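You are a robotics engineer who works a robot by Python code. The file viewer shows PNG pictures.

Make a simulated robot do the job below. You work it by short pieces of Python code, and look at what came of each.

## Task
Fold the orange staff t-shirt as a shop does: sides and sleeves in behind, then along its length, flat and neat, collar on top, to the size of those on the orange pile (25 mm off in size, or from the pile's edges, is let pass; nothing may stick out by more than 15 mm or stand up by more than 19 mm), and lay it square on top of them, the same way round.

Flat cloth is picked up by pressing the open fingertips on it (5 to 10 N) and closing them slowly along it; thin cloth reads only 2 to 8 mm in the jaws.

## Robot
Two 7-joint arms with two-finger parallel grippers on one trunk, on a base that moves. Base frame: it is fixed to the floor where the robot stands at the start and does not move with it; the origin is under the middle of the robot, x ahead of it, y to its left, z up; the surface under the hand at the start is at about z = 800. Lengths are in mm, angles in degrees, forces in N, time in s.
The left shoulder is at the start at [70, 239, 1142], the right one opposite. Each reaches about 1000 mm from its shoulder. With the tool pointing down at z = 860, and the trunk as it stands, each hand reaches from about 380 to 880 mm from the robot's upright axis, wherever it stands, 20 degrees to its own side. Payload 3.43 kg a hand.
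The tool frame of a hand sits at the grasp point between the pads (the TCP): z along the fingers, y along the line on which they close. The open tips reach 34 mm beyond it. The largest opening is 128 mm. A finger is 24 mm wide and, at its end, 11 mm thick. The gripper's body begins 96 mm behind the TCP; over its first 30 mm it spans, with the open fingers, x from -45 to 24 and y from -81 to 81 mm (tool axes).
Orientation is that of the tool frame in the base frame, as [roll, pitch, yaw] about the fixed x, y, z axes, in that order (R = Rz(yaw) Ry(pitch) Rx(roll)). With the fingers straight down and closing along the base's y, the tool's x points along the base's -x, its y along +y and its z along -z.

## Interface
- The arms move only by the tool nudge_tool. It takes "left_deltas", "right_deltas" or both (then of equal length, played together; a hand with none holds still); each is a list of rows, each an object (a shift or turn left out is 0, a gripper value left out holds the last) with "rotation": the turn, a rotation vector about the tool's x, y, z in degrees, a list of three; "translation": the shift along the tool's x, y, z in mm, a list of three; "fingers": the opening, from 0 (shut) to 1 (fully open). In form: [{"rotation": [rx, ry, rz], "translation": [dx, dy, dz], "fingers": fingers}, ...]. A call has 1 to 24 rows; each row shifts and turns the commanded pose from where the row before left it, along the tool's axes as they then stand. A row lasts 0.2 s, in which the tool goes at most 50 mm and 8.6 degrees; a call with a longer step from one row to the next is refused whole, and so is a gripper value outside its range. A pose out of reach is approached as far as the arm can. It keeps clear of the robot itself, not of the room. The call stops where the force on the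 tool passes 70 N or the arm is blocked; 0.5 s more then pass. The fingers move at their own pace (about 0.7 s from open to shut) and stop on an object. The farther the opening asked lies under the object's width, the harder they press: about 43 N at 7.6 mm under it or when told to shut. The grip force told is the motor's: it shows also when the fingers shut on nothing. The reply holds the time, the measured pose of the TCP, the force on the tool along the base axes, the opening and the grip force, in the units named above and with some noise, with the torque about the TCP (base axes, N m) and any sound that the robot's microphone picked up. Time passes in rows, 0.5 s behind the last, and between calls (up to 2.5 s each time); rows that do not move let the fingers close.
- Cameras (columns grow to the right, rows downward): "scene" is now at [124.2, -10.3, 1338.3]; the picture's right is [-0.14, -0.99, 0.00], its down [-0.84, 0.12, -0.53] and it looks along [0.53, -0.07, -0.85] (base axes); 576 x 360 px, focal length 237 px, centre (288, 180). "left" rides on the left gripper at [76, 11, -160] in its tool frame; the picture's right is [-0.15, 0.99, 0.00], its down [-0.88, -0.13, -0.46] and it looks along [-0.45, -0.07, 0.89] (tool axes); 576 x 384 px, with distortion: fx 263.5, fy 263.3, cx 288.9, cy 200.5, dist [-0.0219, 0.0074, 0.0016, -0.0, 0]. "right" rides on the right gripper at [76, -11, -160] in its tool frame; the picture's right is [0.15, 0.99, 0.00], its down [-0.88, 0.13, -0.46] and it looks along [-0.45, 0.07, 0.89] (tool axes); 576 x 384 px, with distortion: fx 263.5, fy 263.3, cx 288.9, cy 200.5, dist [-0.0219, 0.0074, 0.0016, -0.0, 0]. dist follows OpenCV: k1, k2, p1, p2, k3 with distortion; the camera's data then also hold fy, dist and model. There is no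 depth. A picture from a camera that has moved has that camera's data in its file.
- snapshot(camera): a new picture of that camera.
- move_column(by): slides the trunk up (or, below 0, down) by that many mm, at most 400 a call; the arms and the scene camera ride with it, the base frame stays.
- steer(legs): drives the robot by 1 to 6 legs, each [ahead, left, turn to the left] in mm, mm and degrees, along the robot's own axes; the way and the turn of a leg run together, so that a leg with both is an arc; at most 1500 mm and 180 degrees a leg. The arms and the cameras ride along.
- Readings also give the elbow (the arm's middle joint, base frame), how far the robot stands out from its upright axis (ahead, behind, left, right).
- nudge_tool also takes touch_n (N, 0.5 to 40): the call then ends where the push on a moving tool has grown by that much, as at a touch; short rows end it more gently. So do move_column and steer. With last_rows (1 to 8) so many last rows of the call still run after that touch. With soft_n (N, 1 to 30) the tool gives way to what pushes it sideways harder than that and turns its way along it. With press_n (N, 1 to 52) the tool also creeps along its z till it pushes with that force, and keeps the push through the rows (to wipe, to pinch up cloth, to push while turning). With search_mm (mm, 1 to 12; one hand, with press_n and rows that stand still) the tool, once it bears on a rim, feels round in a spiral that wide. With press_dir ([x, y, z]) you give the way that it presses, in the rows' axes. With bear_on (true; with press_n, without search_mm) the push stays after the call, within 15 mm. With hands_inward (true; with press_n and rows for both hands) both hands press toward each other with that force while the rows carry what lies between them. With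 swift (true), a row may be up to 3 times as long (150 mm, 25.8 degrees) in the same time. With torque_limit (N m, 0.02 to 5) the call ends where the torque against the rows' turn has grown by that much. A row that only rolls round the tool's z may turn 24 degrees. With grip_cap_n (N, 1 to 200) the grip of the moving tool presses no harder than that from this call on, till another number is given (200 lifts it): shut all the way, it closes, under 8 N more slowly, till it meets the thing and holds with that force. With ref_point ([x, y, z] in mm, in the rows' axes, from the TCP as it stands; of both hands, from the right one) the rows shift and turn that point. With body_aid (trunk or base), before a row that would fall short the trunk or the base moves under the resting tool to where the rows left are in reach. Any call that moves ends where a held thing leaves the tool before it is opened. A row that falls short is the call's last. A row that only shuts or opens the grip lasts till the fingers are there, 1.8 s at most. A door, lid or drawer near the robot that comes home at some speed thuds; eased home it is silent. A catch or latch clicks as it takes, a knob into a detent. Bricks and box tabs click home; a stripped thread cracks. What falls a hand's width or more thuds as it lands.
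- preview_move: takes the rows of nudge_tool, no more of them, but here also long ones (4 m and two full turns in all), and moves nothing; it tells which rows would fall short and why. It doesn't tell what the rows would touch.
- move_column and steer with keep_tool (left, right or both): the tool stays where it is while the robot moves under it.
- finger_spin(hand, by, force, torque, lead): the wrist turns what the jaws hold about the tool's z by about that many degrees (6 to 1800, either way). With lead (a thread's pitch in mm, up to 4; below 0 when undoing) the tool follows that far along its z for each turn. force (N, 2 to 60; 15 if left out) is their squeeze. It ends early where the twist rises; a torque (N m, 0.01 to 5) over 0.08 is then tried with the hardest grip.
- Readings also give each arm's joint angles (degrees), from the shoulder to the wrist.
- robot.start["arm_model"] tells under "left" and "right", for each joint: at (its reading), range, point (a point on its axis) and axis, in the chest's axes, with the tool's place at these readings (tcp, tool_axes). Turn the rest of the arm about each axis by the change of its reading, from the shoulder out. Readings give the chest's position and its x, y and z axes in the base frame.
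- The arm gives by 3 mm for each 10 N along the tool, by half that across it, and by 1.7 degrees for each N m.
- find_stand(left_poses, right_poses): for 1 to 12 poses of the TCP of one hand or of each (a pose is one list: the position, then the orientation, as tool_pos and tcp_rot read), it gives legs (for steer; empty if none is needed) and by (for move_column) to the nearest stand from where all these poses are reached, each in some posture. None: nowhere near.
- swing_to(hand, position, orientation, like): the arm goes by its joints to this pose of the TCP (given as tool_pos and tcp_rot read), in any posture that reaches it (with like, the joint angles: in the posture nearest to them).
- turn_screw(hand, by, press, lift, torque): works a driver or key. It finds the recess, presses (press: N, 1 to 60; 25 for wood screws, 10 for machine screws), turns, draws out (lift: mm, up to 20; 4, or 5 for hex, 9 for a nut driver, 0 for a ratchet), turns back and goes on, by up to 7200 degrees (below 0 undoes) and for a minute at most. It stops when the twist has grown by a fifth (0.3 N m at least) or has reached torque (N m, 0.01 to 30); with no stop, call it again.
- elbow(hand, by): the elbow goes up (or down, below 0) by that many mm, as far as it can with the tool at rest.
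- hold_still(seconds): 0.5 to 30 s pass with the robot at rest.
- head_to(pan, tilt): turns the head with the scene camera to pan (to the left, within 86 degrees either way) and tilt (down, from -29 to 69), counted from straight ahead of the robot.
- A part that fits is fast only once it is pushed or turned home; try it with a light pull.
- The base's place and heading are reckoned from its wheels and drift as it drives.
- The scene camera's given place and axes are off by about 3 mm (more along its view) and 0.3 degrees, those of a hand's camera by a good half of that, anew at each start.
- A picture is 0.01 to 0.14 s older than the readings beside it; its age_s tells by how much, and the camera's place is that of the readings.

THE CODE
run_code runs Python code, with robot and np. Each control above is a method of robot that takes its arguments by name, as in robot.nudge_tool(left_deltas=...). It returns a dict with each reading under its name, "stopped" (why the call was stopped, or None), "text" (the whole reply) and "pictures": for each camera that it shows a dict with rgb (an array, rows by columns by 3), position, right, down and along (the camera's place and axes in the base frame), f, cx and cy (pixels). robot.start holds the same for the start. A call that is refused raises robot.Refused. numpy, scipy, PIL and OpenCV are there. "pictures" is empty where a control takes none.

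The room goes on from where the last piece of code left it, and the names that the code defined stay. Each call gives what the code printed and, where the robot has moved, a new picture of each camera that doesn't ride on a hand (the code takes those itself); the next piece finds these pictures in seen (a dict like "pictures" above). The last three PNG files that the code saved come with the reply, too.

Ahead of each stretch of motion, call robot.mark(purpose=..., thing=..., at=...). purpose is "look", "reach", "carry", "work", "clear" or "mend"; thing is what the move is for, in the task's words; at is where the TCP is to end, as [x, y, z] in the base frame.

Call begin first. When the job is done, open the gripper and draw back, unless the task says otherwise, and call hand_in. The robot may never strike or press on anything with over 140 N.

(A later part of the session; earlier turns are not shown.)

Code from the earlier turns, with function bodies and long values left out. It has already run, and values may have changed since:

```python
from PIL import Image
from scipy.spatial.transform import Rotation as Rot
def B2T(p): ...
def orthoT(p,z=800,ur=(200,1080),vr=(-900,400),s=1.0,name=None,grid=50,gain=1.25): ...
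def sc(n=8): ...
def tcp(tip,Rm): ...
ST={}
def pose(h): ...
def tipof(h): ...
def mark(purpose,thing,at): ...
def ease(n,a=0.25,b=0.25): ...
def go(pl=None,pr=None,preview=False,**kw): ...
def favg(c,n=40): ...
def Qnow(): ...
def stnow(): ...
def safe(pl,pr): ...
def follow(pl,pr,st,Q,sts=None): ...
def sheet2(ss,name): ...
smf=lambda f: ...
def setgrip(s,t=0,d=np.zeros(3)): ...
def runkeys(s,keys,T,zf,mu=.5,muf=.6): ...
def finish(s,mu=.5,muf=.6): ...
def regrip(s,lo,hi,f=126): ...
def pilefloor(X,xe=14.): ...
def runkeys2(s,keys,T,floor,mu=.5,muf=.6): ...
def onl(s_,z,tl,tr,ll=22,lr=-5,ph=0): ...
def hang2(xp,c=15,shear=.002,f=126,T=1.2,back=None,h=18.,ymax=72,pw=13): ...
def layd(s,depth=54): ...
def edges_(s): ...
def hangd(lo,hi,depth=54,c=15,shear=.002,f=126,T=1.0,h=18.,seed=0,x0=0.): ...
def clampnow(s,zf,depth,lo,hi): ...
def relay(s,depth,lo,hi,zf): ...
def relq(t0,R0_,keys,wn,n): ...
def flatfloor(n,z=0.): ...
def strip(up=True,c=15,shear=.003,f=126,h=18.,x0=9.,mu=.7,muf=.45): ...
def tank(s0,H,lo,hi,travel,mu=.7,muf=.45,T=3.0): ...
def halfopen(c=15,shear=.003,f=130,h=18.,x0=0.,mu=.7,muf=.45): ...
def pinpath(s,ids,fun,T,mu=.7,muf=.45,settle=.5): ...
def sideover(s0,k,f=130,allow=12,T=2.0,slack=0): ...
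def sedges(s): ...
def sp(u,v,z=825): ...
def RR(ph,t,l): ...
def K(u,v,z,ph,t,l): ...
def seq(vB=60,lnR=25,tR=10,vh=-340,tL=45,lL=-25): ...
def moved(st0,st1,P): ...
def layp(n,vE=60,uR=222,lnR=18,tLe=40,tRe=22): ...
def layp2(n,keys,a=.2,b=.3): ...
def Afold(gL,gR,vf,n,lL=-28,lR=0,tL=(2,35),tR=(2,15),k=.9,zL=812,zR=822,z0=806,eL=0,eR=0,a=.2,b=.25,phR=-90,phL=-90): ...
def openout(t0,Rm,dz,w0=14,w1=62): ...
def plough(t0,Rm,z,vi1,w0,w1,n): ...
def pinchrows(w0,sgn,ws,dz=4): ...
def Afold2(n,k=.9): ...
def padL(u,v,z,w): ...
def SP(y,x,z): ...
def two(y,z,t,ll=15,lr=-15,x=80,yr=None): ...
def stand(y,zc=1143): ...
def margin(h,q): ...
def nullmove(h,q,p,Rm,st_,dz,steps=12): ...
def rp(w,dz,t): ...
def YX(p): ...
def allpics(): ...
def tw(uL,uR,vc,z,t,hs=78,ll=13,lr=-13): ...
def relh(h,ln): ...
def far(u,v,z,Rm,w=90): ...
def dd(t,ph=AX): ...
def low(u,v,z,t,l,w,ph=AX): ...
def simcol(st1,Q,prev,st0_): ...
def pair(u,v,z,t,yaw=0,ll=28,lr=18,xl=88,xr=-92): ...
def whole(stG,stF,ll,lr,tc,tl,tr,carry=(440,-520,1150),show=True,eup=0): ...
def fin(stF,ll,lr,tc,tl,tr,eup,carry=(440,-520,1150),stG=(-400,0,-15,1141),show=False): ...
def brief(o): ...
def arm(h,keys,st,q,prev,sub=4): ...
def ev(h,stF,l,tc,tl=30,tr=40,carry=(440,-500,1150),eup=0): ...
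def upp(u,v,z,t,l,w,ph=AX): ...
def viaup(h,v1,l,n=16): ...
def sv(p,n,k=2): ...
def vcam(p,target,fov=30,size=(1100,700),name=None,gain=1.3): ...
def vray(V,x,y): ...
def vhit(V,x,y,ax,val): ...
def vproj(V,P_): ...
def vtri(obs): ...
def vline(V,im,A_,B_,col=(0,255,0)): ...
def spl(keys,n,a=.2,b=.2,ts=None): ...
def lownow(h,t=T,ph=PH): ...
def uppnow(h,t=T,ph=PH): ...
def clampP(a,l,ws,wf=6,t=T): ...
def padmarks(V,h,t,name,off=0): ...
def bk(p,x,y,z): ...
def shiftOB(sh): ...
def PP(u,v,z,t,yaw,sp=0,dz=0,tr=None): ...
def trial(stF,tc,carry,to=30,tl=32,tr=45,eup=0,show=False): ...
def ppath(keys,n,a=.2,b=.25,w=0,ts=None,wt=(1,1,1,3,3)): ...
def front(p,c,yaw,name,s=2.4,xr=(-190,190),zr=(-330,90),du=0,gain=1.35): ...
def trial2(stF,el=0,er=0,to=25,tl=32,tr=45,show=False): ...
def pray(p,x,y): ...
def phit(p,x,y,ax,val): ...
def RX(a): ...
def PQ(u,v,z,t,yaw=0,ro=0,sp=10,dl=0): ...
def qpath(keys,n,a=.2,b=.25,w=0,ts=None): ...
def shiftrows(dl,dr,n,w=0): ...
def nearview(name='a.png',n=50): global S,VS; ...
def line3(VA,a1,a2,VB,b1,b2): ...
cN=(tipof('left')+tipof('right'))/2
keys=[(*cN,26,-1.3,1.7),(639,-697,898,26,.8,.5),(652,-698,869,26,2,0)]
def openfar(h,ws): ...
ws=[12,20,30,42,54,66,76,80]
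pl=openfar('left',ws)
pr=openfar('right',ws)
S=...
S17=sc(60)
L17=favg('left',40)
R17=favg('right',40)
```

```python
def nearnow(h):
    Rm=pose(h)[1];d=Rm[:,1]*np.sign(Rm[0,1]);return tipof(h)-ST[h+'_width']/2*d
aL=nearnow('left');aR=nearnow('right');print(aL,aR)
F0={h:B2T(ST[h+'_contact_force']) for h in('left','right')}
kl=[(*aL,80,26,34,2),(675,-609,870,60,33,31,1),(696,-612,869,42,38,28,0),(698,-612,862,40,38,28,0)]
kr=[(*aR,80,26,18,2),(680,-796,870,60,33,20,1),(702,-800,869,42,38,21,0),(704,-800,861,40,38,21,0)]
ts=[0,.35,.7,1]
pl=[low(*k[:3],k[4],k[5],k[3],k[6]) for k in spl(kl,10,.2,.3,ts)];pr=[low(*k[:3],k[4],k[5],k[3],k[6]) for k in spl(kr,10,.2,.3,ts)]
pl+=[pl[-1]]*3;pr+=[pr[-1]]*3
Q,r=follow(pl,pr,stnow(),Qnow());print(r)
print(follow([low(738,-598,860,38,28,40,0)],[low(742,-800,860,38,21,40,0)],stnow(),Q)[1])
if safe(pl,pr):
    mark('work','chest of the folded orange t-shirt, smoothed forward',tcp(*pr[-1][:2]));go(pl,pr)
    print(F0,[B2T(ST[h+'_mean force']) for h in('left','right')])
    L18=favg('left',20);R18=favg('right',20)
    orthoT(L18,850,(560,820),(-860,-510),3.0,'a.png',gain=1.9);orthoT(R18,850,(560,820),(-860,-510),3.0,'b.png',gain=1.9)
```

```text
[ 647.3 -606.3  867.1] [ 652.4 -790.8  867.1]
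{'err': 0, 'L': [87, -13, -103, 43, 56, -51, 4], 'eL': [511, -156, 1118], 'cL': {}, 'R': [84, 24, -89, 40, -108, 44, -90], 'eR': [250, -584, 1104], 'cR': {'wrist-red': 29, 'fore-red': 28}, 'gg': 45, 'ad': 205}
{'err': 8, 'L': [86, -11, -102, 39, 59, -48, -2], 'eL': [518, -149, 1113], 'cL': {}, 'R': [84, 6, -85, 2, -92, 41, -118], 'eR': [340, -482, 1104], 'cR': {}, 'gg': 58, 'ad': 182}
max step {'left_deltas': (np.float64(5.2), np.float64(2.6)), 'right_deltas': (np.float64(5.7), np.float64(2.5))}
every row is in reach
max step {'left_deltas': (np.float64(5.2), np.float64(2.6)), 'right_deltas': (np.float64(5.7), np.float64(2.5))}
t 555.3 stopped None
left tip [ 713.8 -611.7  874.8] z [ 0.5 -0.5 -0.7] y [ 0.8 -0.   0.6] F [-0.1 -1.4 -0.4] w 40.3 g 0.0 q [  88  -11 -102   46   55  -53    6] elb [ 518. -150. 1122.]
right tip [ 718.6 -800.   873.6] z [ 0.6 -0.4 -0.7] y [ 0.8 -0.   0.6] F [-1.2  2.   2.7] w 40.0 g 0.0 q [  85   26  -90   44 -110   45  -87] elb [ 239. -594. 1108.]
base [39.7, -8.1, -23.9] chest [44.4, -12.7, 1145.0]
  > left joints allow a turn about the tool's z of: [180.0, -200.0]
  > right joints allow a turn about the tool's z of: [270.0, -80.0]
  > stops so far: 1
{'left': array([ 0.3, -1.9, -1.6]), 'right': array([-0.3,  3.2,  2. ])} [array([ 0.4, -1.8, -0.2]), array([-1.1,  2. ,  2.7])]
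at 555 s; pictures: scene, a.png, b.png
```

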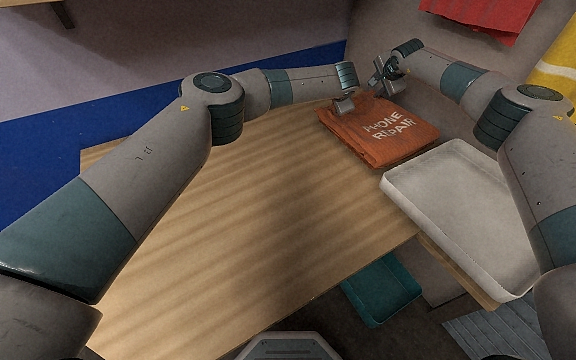

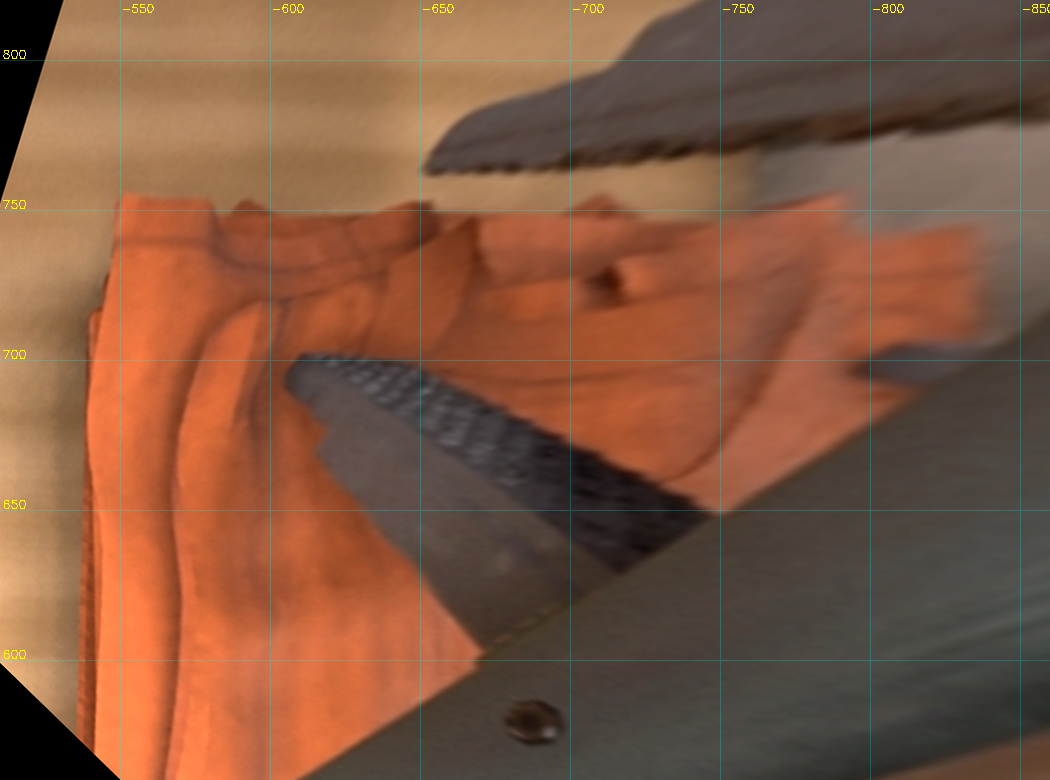

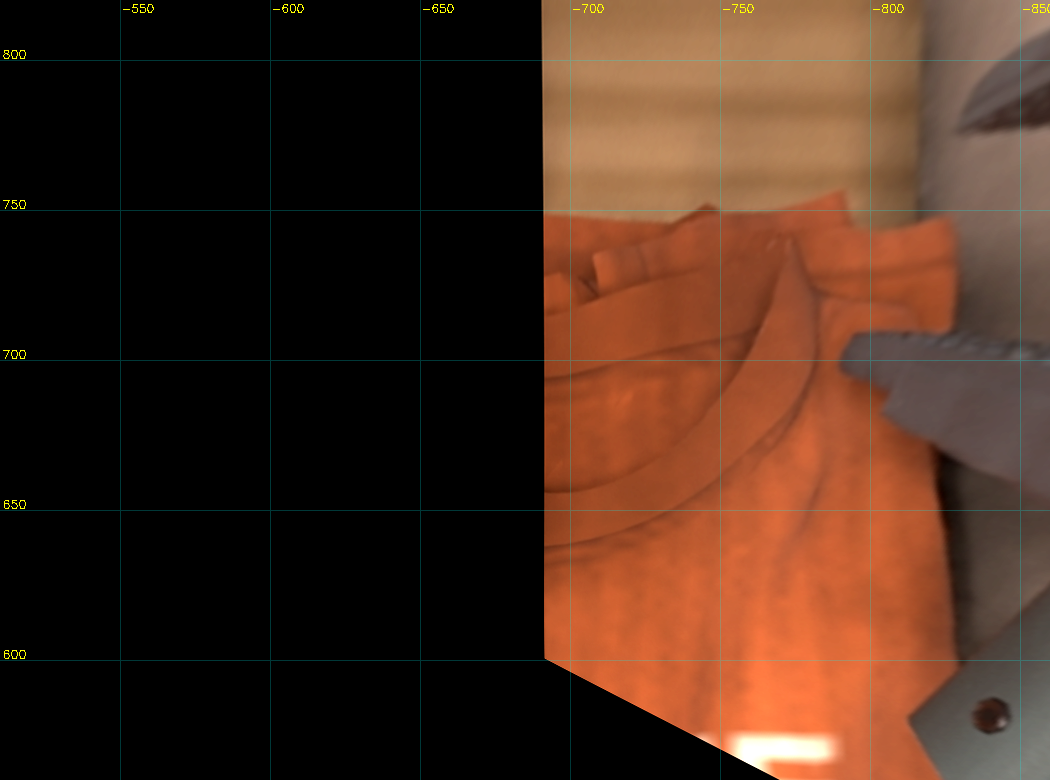

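```python
S18=sc(40)
pl,pr=shiftrows((13,6,-.5),(13,0,-1.5),5,w=None)
if safe(pl,pr):
    mark('work','chest of the folded orange t-shirt, smoothed forward',tcp(*pr[-1][:2]));go(pl,pr)
    L19=favg('left',20);R19=favg('right',20);S19=sc(40)
    orthoT(L19,850,(560,820),(-860,-510),3.0,'a.png',gain=1.9);orthoT(R19,850,(560,820),(-860,-510),3.0,'b.png',gain=1.9)
    def two_ortho(Sa,Sb,name):
        orthoT(Sa,858,(380,800),(-860,-500),1.8,'t1.png',gain=1.7);orthoT(Sb,858,(380,800),(-860,-500),1.8,'t2.png',gain=1.7)
        im=np.hstack([np.array(Image.open('t1.png')),np.array(Image.open('t2.png'))]);import os;os.remove('t1.png');os.remove('t2.png');Image.fromarray(im).save(name)
    two_ortho(S18,S19,'c.png')
```

```text
max step {'left_deltas': (np.float64(3.6), np.float64(0.0)), 'right_deltas': (np.float64(3.3), np.float64(0.0))}
every row is in reach
max step {'left_deltas': (np.float64(3.6), np.float64(0.0)), 'right_deltas': (np.float64(3.3), np.float64(0.0))}
t 557.0 stopped None
left tip [ 726.7 -606.1  873.8] z [ 0.5 -0.5 -0.7] y [ 0.8 -0.   0.6] F [ 0.5 -1.5 -0.7] w 40.3 g 0.0 q [  87  -10 -102   46   55  -52    4] elb [ 523. -145. 1120.]
right tip [ 731.9 -800.1  872. ] z [ 0.6 -0.4 -0.7] y [ 0.8 -0.   0.6] F [-1.7  2.8  2. ] w 40.0 g 0.1 q [  84   23  -89   38 -108   45  -91] elb [ 258. -578. 1106.]
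base [39.7, -8.1, -23.9] chest [44.4, -12.7, 1145.0]
  > left joints allow a turn about the tool's z of: [180.0, -200.0]
  > right joints allow a turn about the tool's z of: [270.0, -80.0]
  > stops so far: 1
at 557 s; pictures: scene, a.png, b.png, c.png
```

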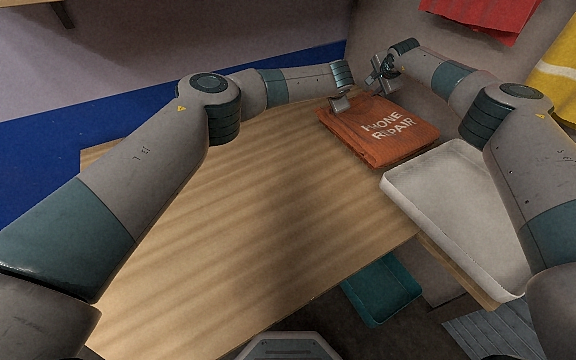

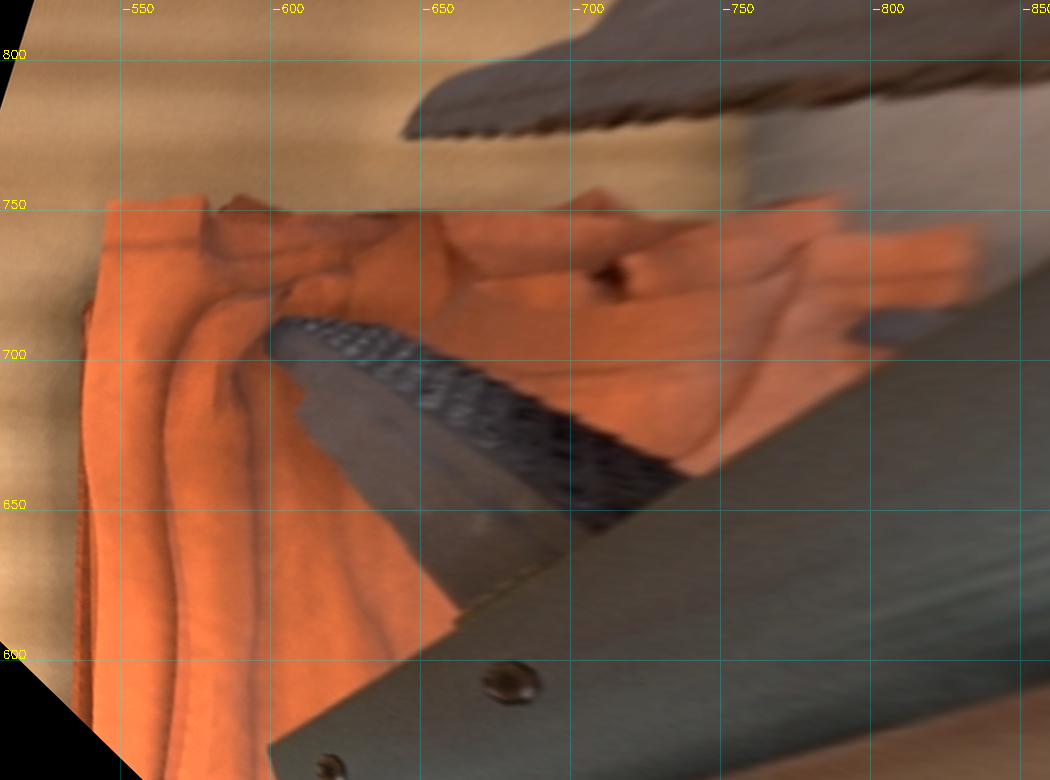

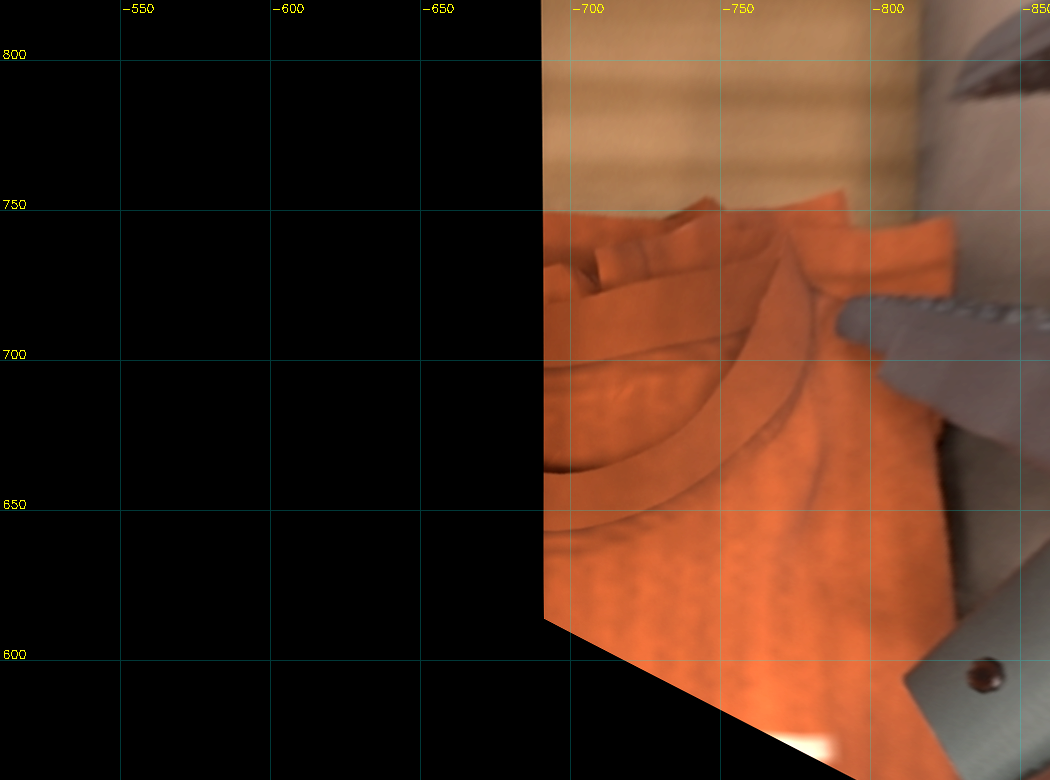

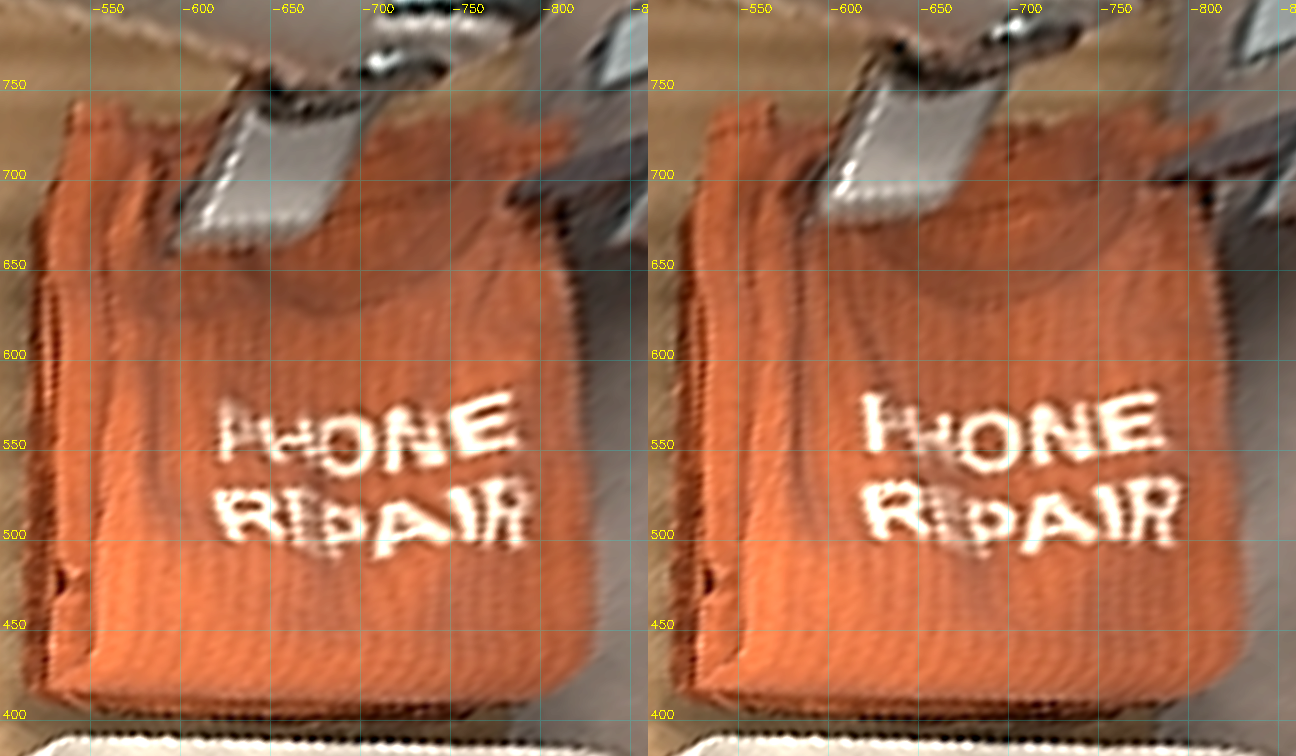

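```python
aL=nearnow('left');aR=nearnow('right');print(aL,aR)
kl=[(*aL,40,38,28,0),(aL[0]-3,aL[1],870,40,36,26,0),(690,-609,871,40,32,24,0),(686,-609,864,40,31,24,0),(686,-609,856,40,31,24,0)]
kr=[(*aR,40,38,21,0),(aR[0]-3,aR[1],870,40,36,20,0),(692,-797,871,40,32,18,0),(688,-797,864,40,31,18,0),(688,-797,855,40,31,18,0)]
ts=[0,.2,.55,.75,1]
pl=[low(*k[:3],k[4],k[5],k[3],k[6]) for k in spl(kl,10,.15,.3,ts)];pr=[low(*k[:3],k[4],k[5],k[3],k[6]) for k in spl(kr,10,.15,.3,ts)]
pl+=[pl[-1]]*3;pr+=[pr[-1]]*3
print(follow(pl,pr,stnow(),Qnow())[1])
if safe(pl,pr):
    mark('work','chest of the folded orange t-shirt, smoothed forward',tcp(*pr[-1][:2]));go(pl,pr)
    print([B2T(ST[h+'_mean force']) for h in('left','right')],nearnow('left'),nearnow('right'))
```

```text
[ 710.8 -606.   861.4] [ 716.2 -800.   859.7]
{'err': 0, 'L': [86, -16, -98, 34, 65, -56, -5], 'eL': [490, -174, 1115], 'cL': {}, 'R': [84, 21, -87, 32, -102, 52, -101], 'eR': [268, -569, 1110], 'cR': {'wrist-red': 34, 'fore-red': 33}, 'gg': 47, 'ad': 196}
max step {'left_deltas': (np.float64(6.7), np.float64(1.7)), 'right_deltas': (np.float64(8.0), np.float64(1.8))}
every row is in reach
max step {'left_deltas': (np.float64(6.7), np.float64(1.7)), 'right_deltas': (np.float64(8.0), np.float64(1.8))}
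t 559.6 stopped None
left tip [ 703.6 -609.4  867.2] z [ 0.5 -0.4 -0.8] y [0.9 0.  0.5] F [ 1.  -2.4  1.2] w 40.3 g 0.1 q [ 87 -15 -97  38  63 -57  -3] elb [ 498. -167. 1118.]
right tip [ 705.5 -797.4  866.1] z [ 0.5 -0.3 -0.8] y [0.9 0.  0.5] F [-0.2  2.8  3.7] w 40.0 g 0.1 q [  85   23  -88   36 -104   52  -98] elb [ 258. -579. 1113.]
base [39.7, -8.1, -23.9] chest [44.1, -12.5, 1145.0]
  > left joints allow a turn about the tool's z of: [170.0, -180.0]
  > right joints allow a turn about the tool's z of: [270.0, -70.0]
  > stops so far: 1
[array([ 1.3, -1.9,  0.8]), array([0.1, 2.7, 3.8])] [ 686.3 -609.5  856.8] [ 688.4 -797.4  855.8]
at 560 s; pictures: scene
```

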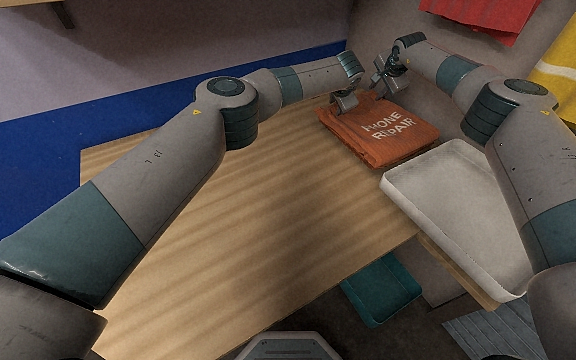

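```python
L20=favg('left',20);R20=favg('right',20);S20=sc(40)
kl=[(686,-609,856,40,31,24,0),(686.5,-609,854,40,31,24,0),(700,-604,854.3,40,33,25,0)]
kr=[(688,-797,855,40,31,18,0),(688.5,-797,852.5,40,31,18,0),(702,-798,852.8,40,33,19,0)]
ts=[0,.25,1]
pl=[low(*k[:3],k[4],k[5],k[3],k[6]) for k in spl(kl,8,.15,.3,ts)];pr=[low(*k[:3],k[4],k[5],k[3],k[6]) for k in spl(kr,8,.15,.3,ts)]
def pairortho(Pa,Pb,name,z=850,ur=(600,800),vr=(-850,-520),s=2.0):
    import os
    orthoT(Pa,z,ur,vr,s,'t1.png',gain=1.9);orthoT(Pb,z,ur,vr,s,'t2.png',gain=1.9)
    im=np.hstack([np.array(Image.open('t1.png')),np.array(Image.open('t2.png'))]);os.remove('t1.png');os.remove('t2.png')
    if name: Image.fromarray(im).save(name)
    return im
if safe(pl,pr):
    mark('work','chest of the folded orange t-shirt, smoothed forward',tcp(*pr[-1][:2]));go(pl,pr)
    L21=favg('left',20);R21=favg('right',20);S21=sc(40)
    Image.fromarray(np.vstack([pairortho(L20,L21,None),pairortho(R20,R21,None)])).save('a.png');two_ortho(S20,S21,'c.png')
```

```text
max step {'left_deltas': (np.float64(3.5), np.float64(0.6)), 'right_deltas': (np.float64(3.1), np.float64(0.6))}
every row is in reach
max step {'left_deltas': (np.float64(3.5), np.float64(0.6)), 'right_deltas': (np.float64(3.1), np.float64(0.6))}
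t 561.7 stopped None
left tip [ 713.8 -604.7  866.3] z [ 0.5 -0.4 -0.8] y [0.8 0.  0.5] F [-2.7 -3.   4.3] w 40.3 g 0.1 q [  87  -13 -100   40   63  -54   -1] elb [ 507. -159. 1119.]
right tip [ 717.4 -797.4  865.3] z [ 0.5 -0.3 -0.8] y [0.8 0.  0.5] F [-3.   2.8  5.9] w 40.0 g 0.1 q [  85   21  -88   33 -104   50  -98] elb [ 268. -569. 1108.]
base [39.7, -8.1, -23.9] chest [42.7, -12.0, 1143.2]
  > left joints allow a turn about the tool's z of: [170.0, -200.0]
  > right joints allow a turn about the tool's z of: [270.0, -70.0]
  > stops so far: 1
at 562 s; pictures: scene, a.png, c.png
```

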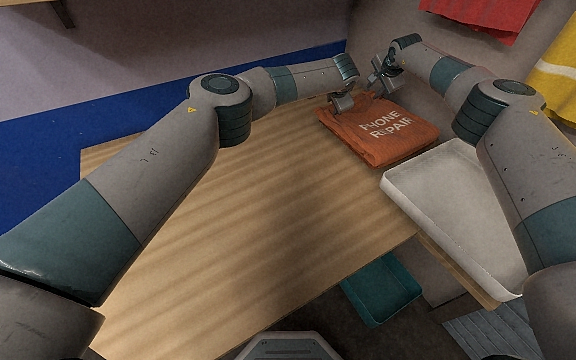

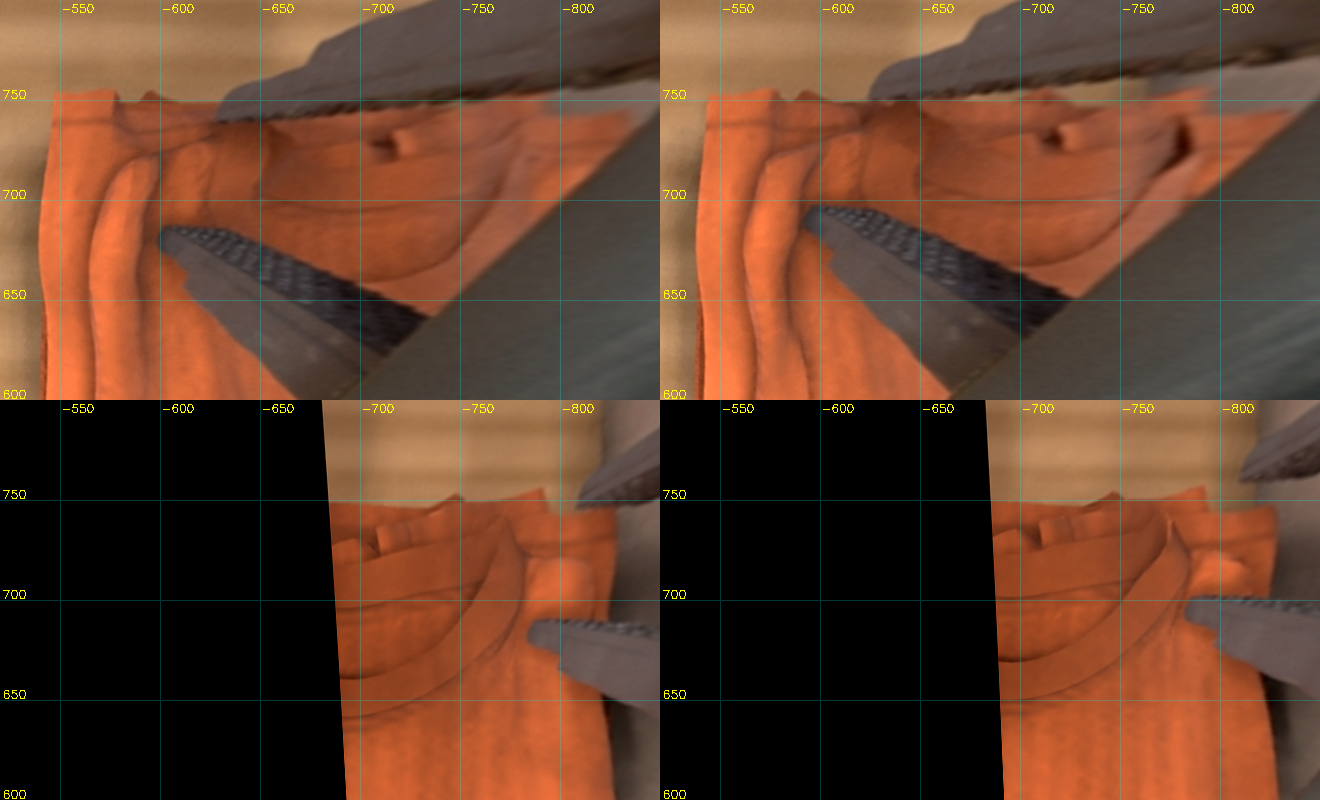

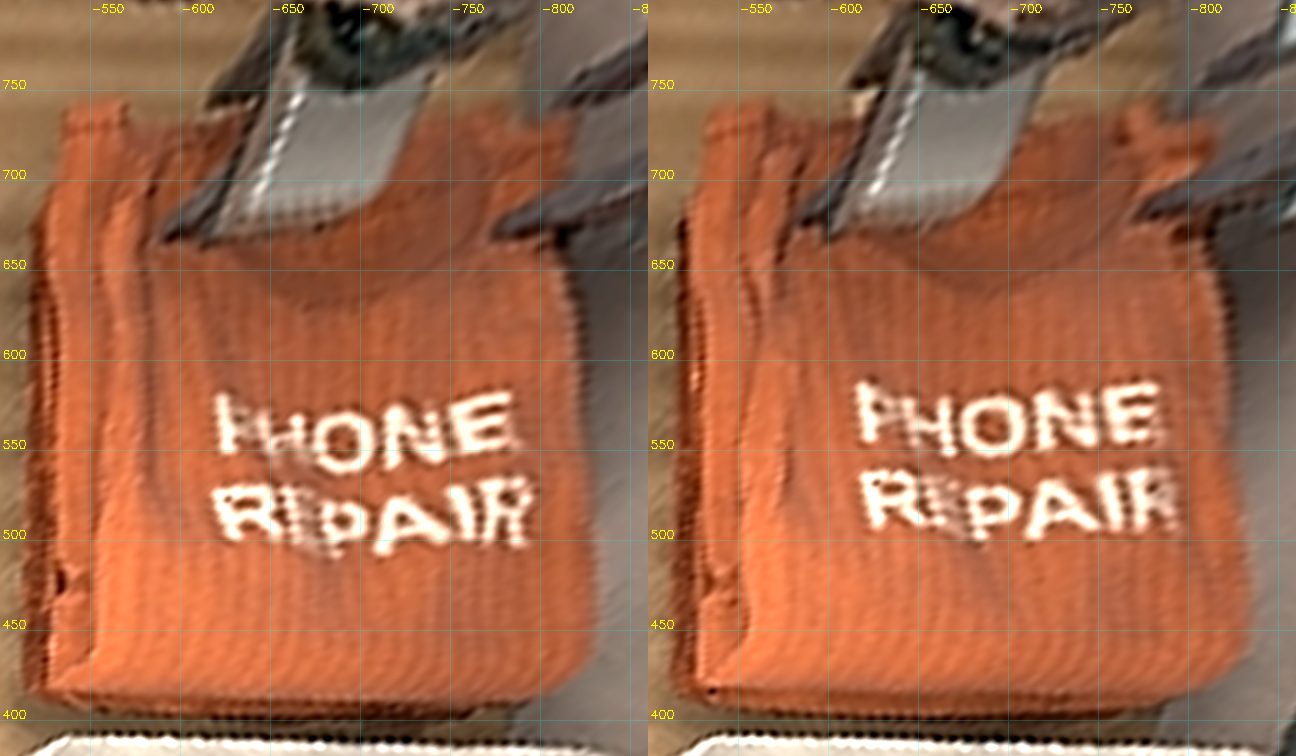

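```python
def tl_of(h):
    Rm=pose(h)[1];d=Rm[:,1]*np.sign(Rm[0,1]);return d
def dragrows(h,dv,dt,n):
    "shift the near fingertip by dv and tilt by dt about the hand's own lateral axis"
    Rm=pose(h)[1];d=tl_of(h);w=ST[h+'_width'];A=nearnow(h);ax_=np.cross(d,[0,0,1.]);ax_/=np.linalg.norm(ax_);out=[]
    for f in ease(n,.3,.3):
        Rr_=Rot.from_rotvec(ax_*np.radians(dt*f)).as_matrix();out.append((A+np.array(dv)*f+w/2*(Rr_@d),Rr_@Rm,None))
    return out
pl=dragrows('left',(12,4,.8),3,6);pr=dragrows('right',(12,-1,.4),3,6)
print(np.round(pl[-1][1][:,1],2),follow(pl,pr,stnow(),Qnow())[1])
if safe(pl,pr):
    mark('work','chest of the folded orange t-shirt, smoothed forward',tcp(*pr[-1][:2]));go(pl,pr)
    L22=favg('left',20);R22=favg('right',20);S22=sc(40)
    Image.fromarray(np.vstack([pairortho(L21,L22,None),pairortho(R21,R22,None)])).save('a.png');two_ortho(S21,S22,'c.png')
    VL=vcam(L22,(690,-640,855),80,(1100,700),name='b.png',gain=1.6)
```

```text
[0.8 0.  0.6] {'err': 0, 'L': [87, -14, -102, 39, 61, -53, -1], 'eL': [506, -161, 1116], 'cL': {}, 'R': [84, 19, -86, 28, -102, 47, -102], 'eR': [280, -556, 1102], 'cR': {}, 'gg': 50, 'ad': 197}
max step {'left_deltas': (np.float64(2.3), np.float64(0.6)), 'right_deltas': (np.float64(2.1), np.float64(0.6))}
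every row is in reach
max step {'left_deltas': (np.float64(2.3), np.float64(0.6)), 'right_deltas': (np.float64(2.1), np.float64(0.6))}
t 563.5 stopped None
left tip [ 725.7 -600.1  867.4] z [ 0.5 -0.4 -0.7] y [0.8 0.  0.6] F [-1.8 -3.4  3.1] w 40.3 g 0.1 q [  88  -12 -102   42   60  -54    1] elb [ 514. -153. 1119.]
right tip [ 728.9 -798.8  866.3] z [ 0.6 -0.3 -0.8] y [ 0.8 -0.   0.6] F [-3.3  3.1  6.2] w 40.0 g 0.0 q [  84   21  -87   32 -104   47  -98] elb [ 271. -567. 1104.]
base [39.7, -8.1, -23.9] chest [43.0, -12.1, 1143.2]
  > left joints allow a turn about the tool's z of: [170.0, -200.0]
  > right joints allow a turn about the tool's z of: [270.0, -70.0]
  > stops so far: 1
at 564 s; pictures: scene, a.png, c.png, b.png
```

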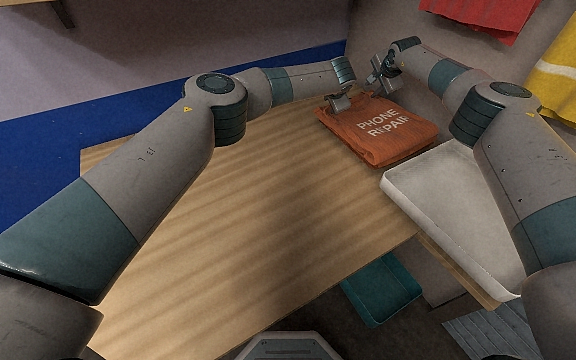

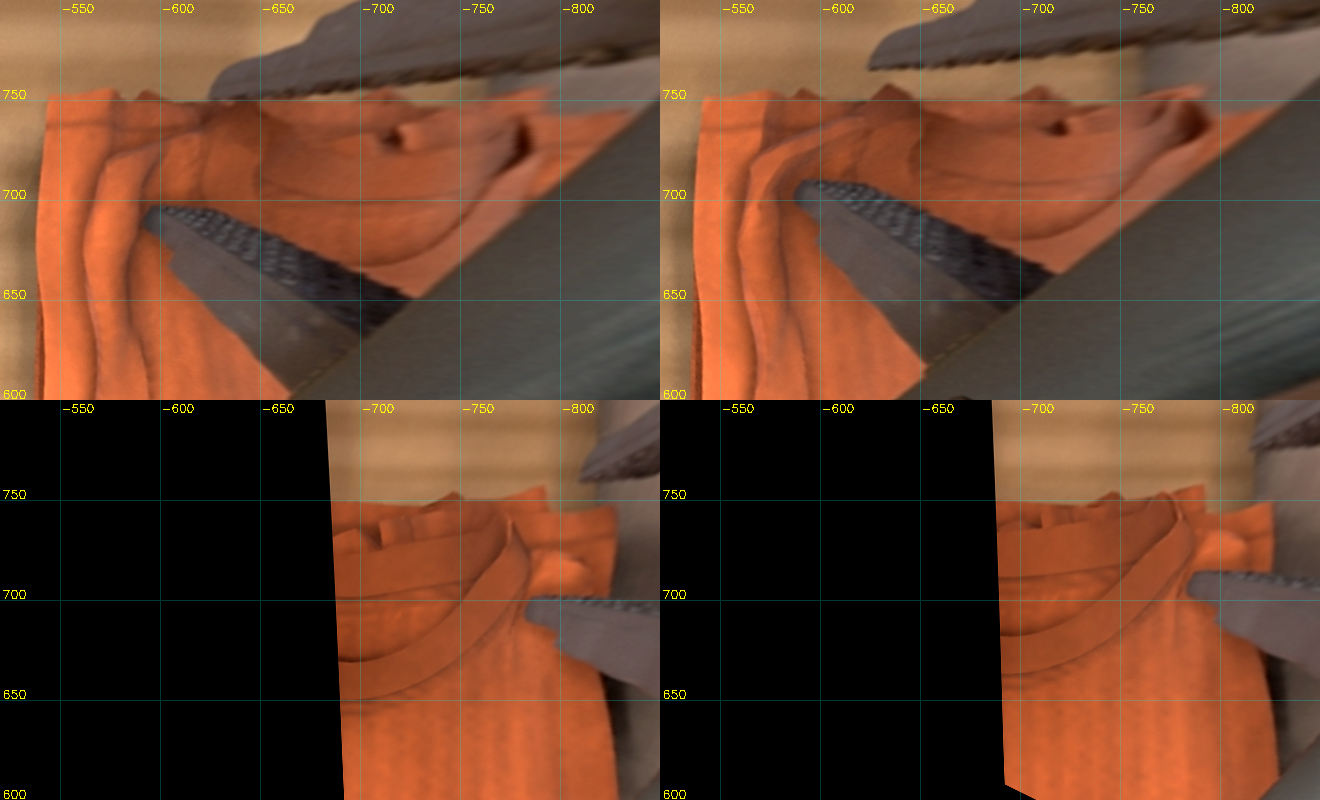

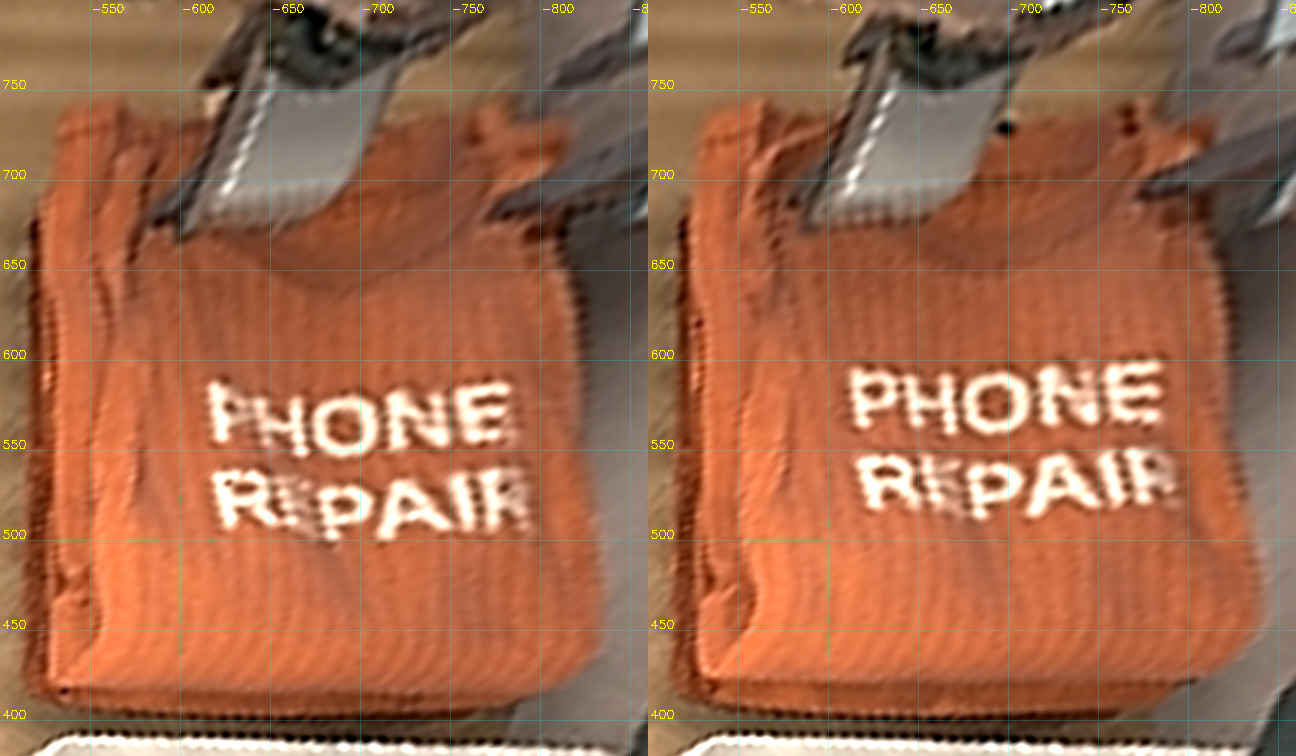

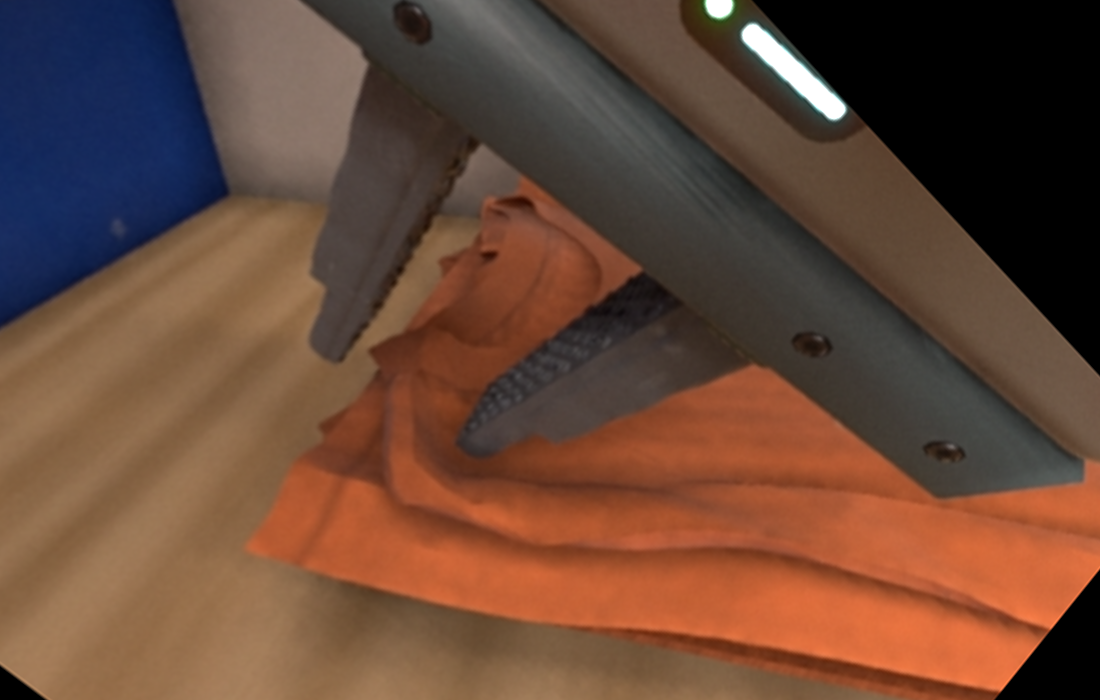

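```python
pl=dragrows('left',(19,0,.6),4,9);pr=dragrows('right',(17,-3,.6),5,9)
print(follow(pl,pr,stnow(),Qnow())[1])
if safe(pl,pr):
    mark('work','chest of the folded orange t-shirt, smoothed forward',tcp(*pr[-1][:2]));go(pl,pr)
    L23=favg('left',20);R23=favg('right',20);nearview('b.png');S23=S
    Image.fromarray(np.vstack([pairortho(L22,L23,None),pairortho(R22,R23,None)])).save('a.png');two_ortho(S22,S23,'c.png')
```

```text
{'err': 0, 'L': [86, -14, -103, 37, 57, -51, 0], 'eL': [504, -162, 1112], 'cL': {}, 'R': [82, 18, -84, 26, -101, 41, -103], 'eR': [283, -552, 1094], 'cR': {}, 'gg': 56, 'ad': 202}
max step {'left_deltas': (np.float64(2.3), np.float64(0.6)), 'right_deltas': (np.float64(2.0), np.float64(0.7))}
every row is in reach
max step {'left_deltas': (np.float64(2.3), np.float64(0.6)), 'right_deltas': (np.float64(2.0), np.float64(0.7))}
t 566.1 stopped None
left tip [ 744.9 -599.3  868.9] z [ 0.6 -0.4 -0.7] y [ 0.8 -0.   0.6] F [-1.6 -1.9  1.2] w 40.3 g 0.0 q [  87  -12 -103   41   56  -52    2] elb [ 512. -155. 1116.]
right tip [ 745.8 -801.   867.5] z [ 0.6 -0.3 -0.7] y [ 0.8 -0.   0.7] F [-2.8  3.8  5.7] w 40.0 g 0.1 q [  83   21  -86   31 -104   41  -98] elb [ 271. -565. 1096.]
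base [39.8, -8.1, -23.9] chest [43.6, -12.2, 1143.2]
  > left joints allow a turn about the tool's z of: [170.0, -200.0]
  > right joints allow a turn about the tool's z of: [270.0, -70.0]
  > stops so far: 1
at 566 s; pictures: scene, b.png, a.png, c.png
```

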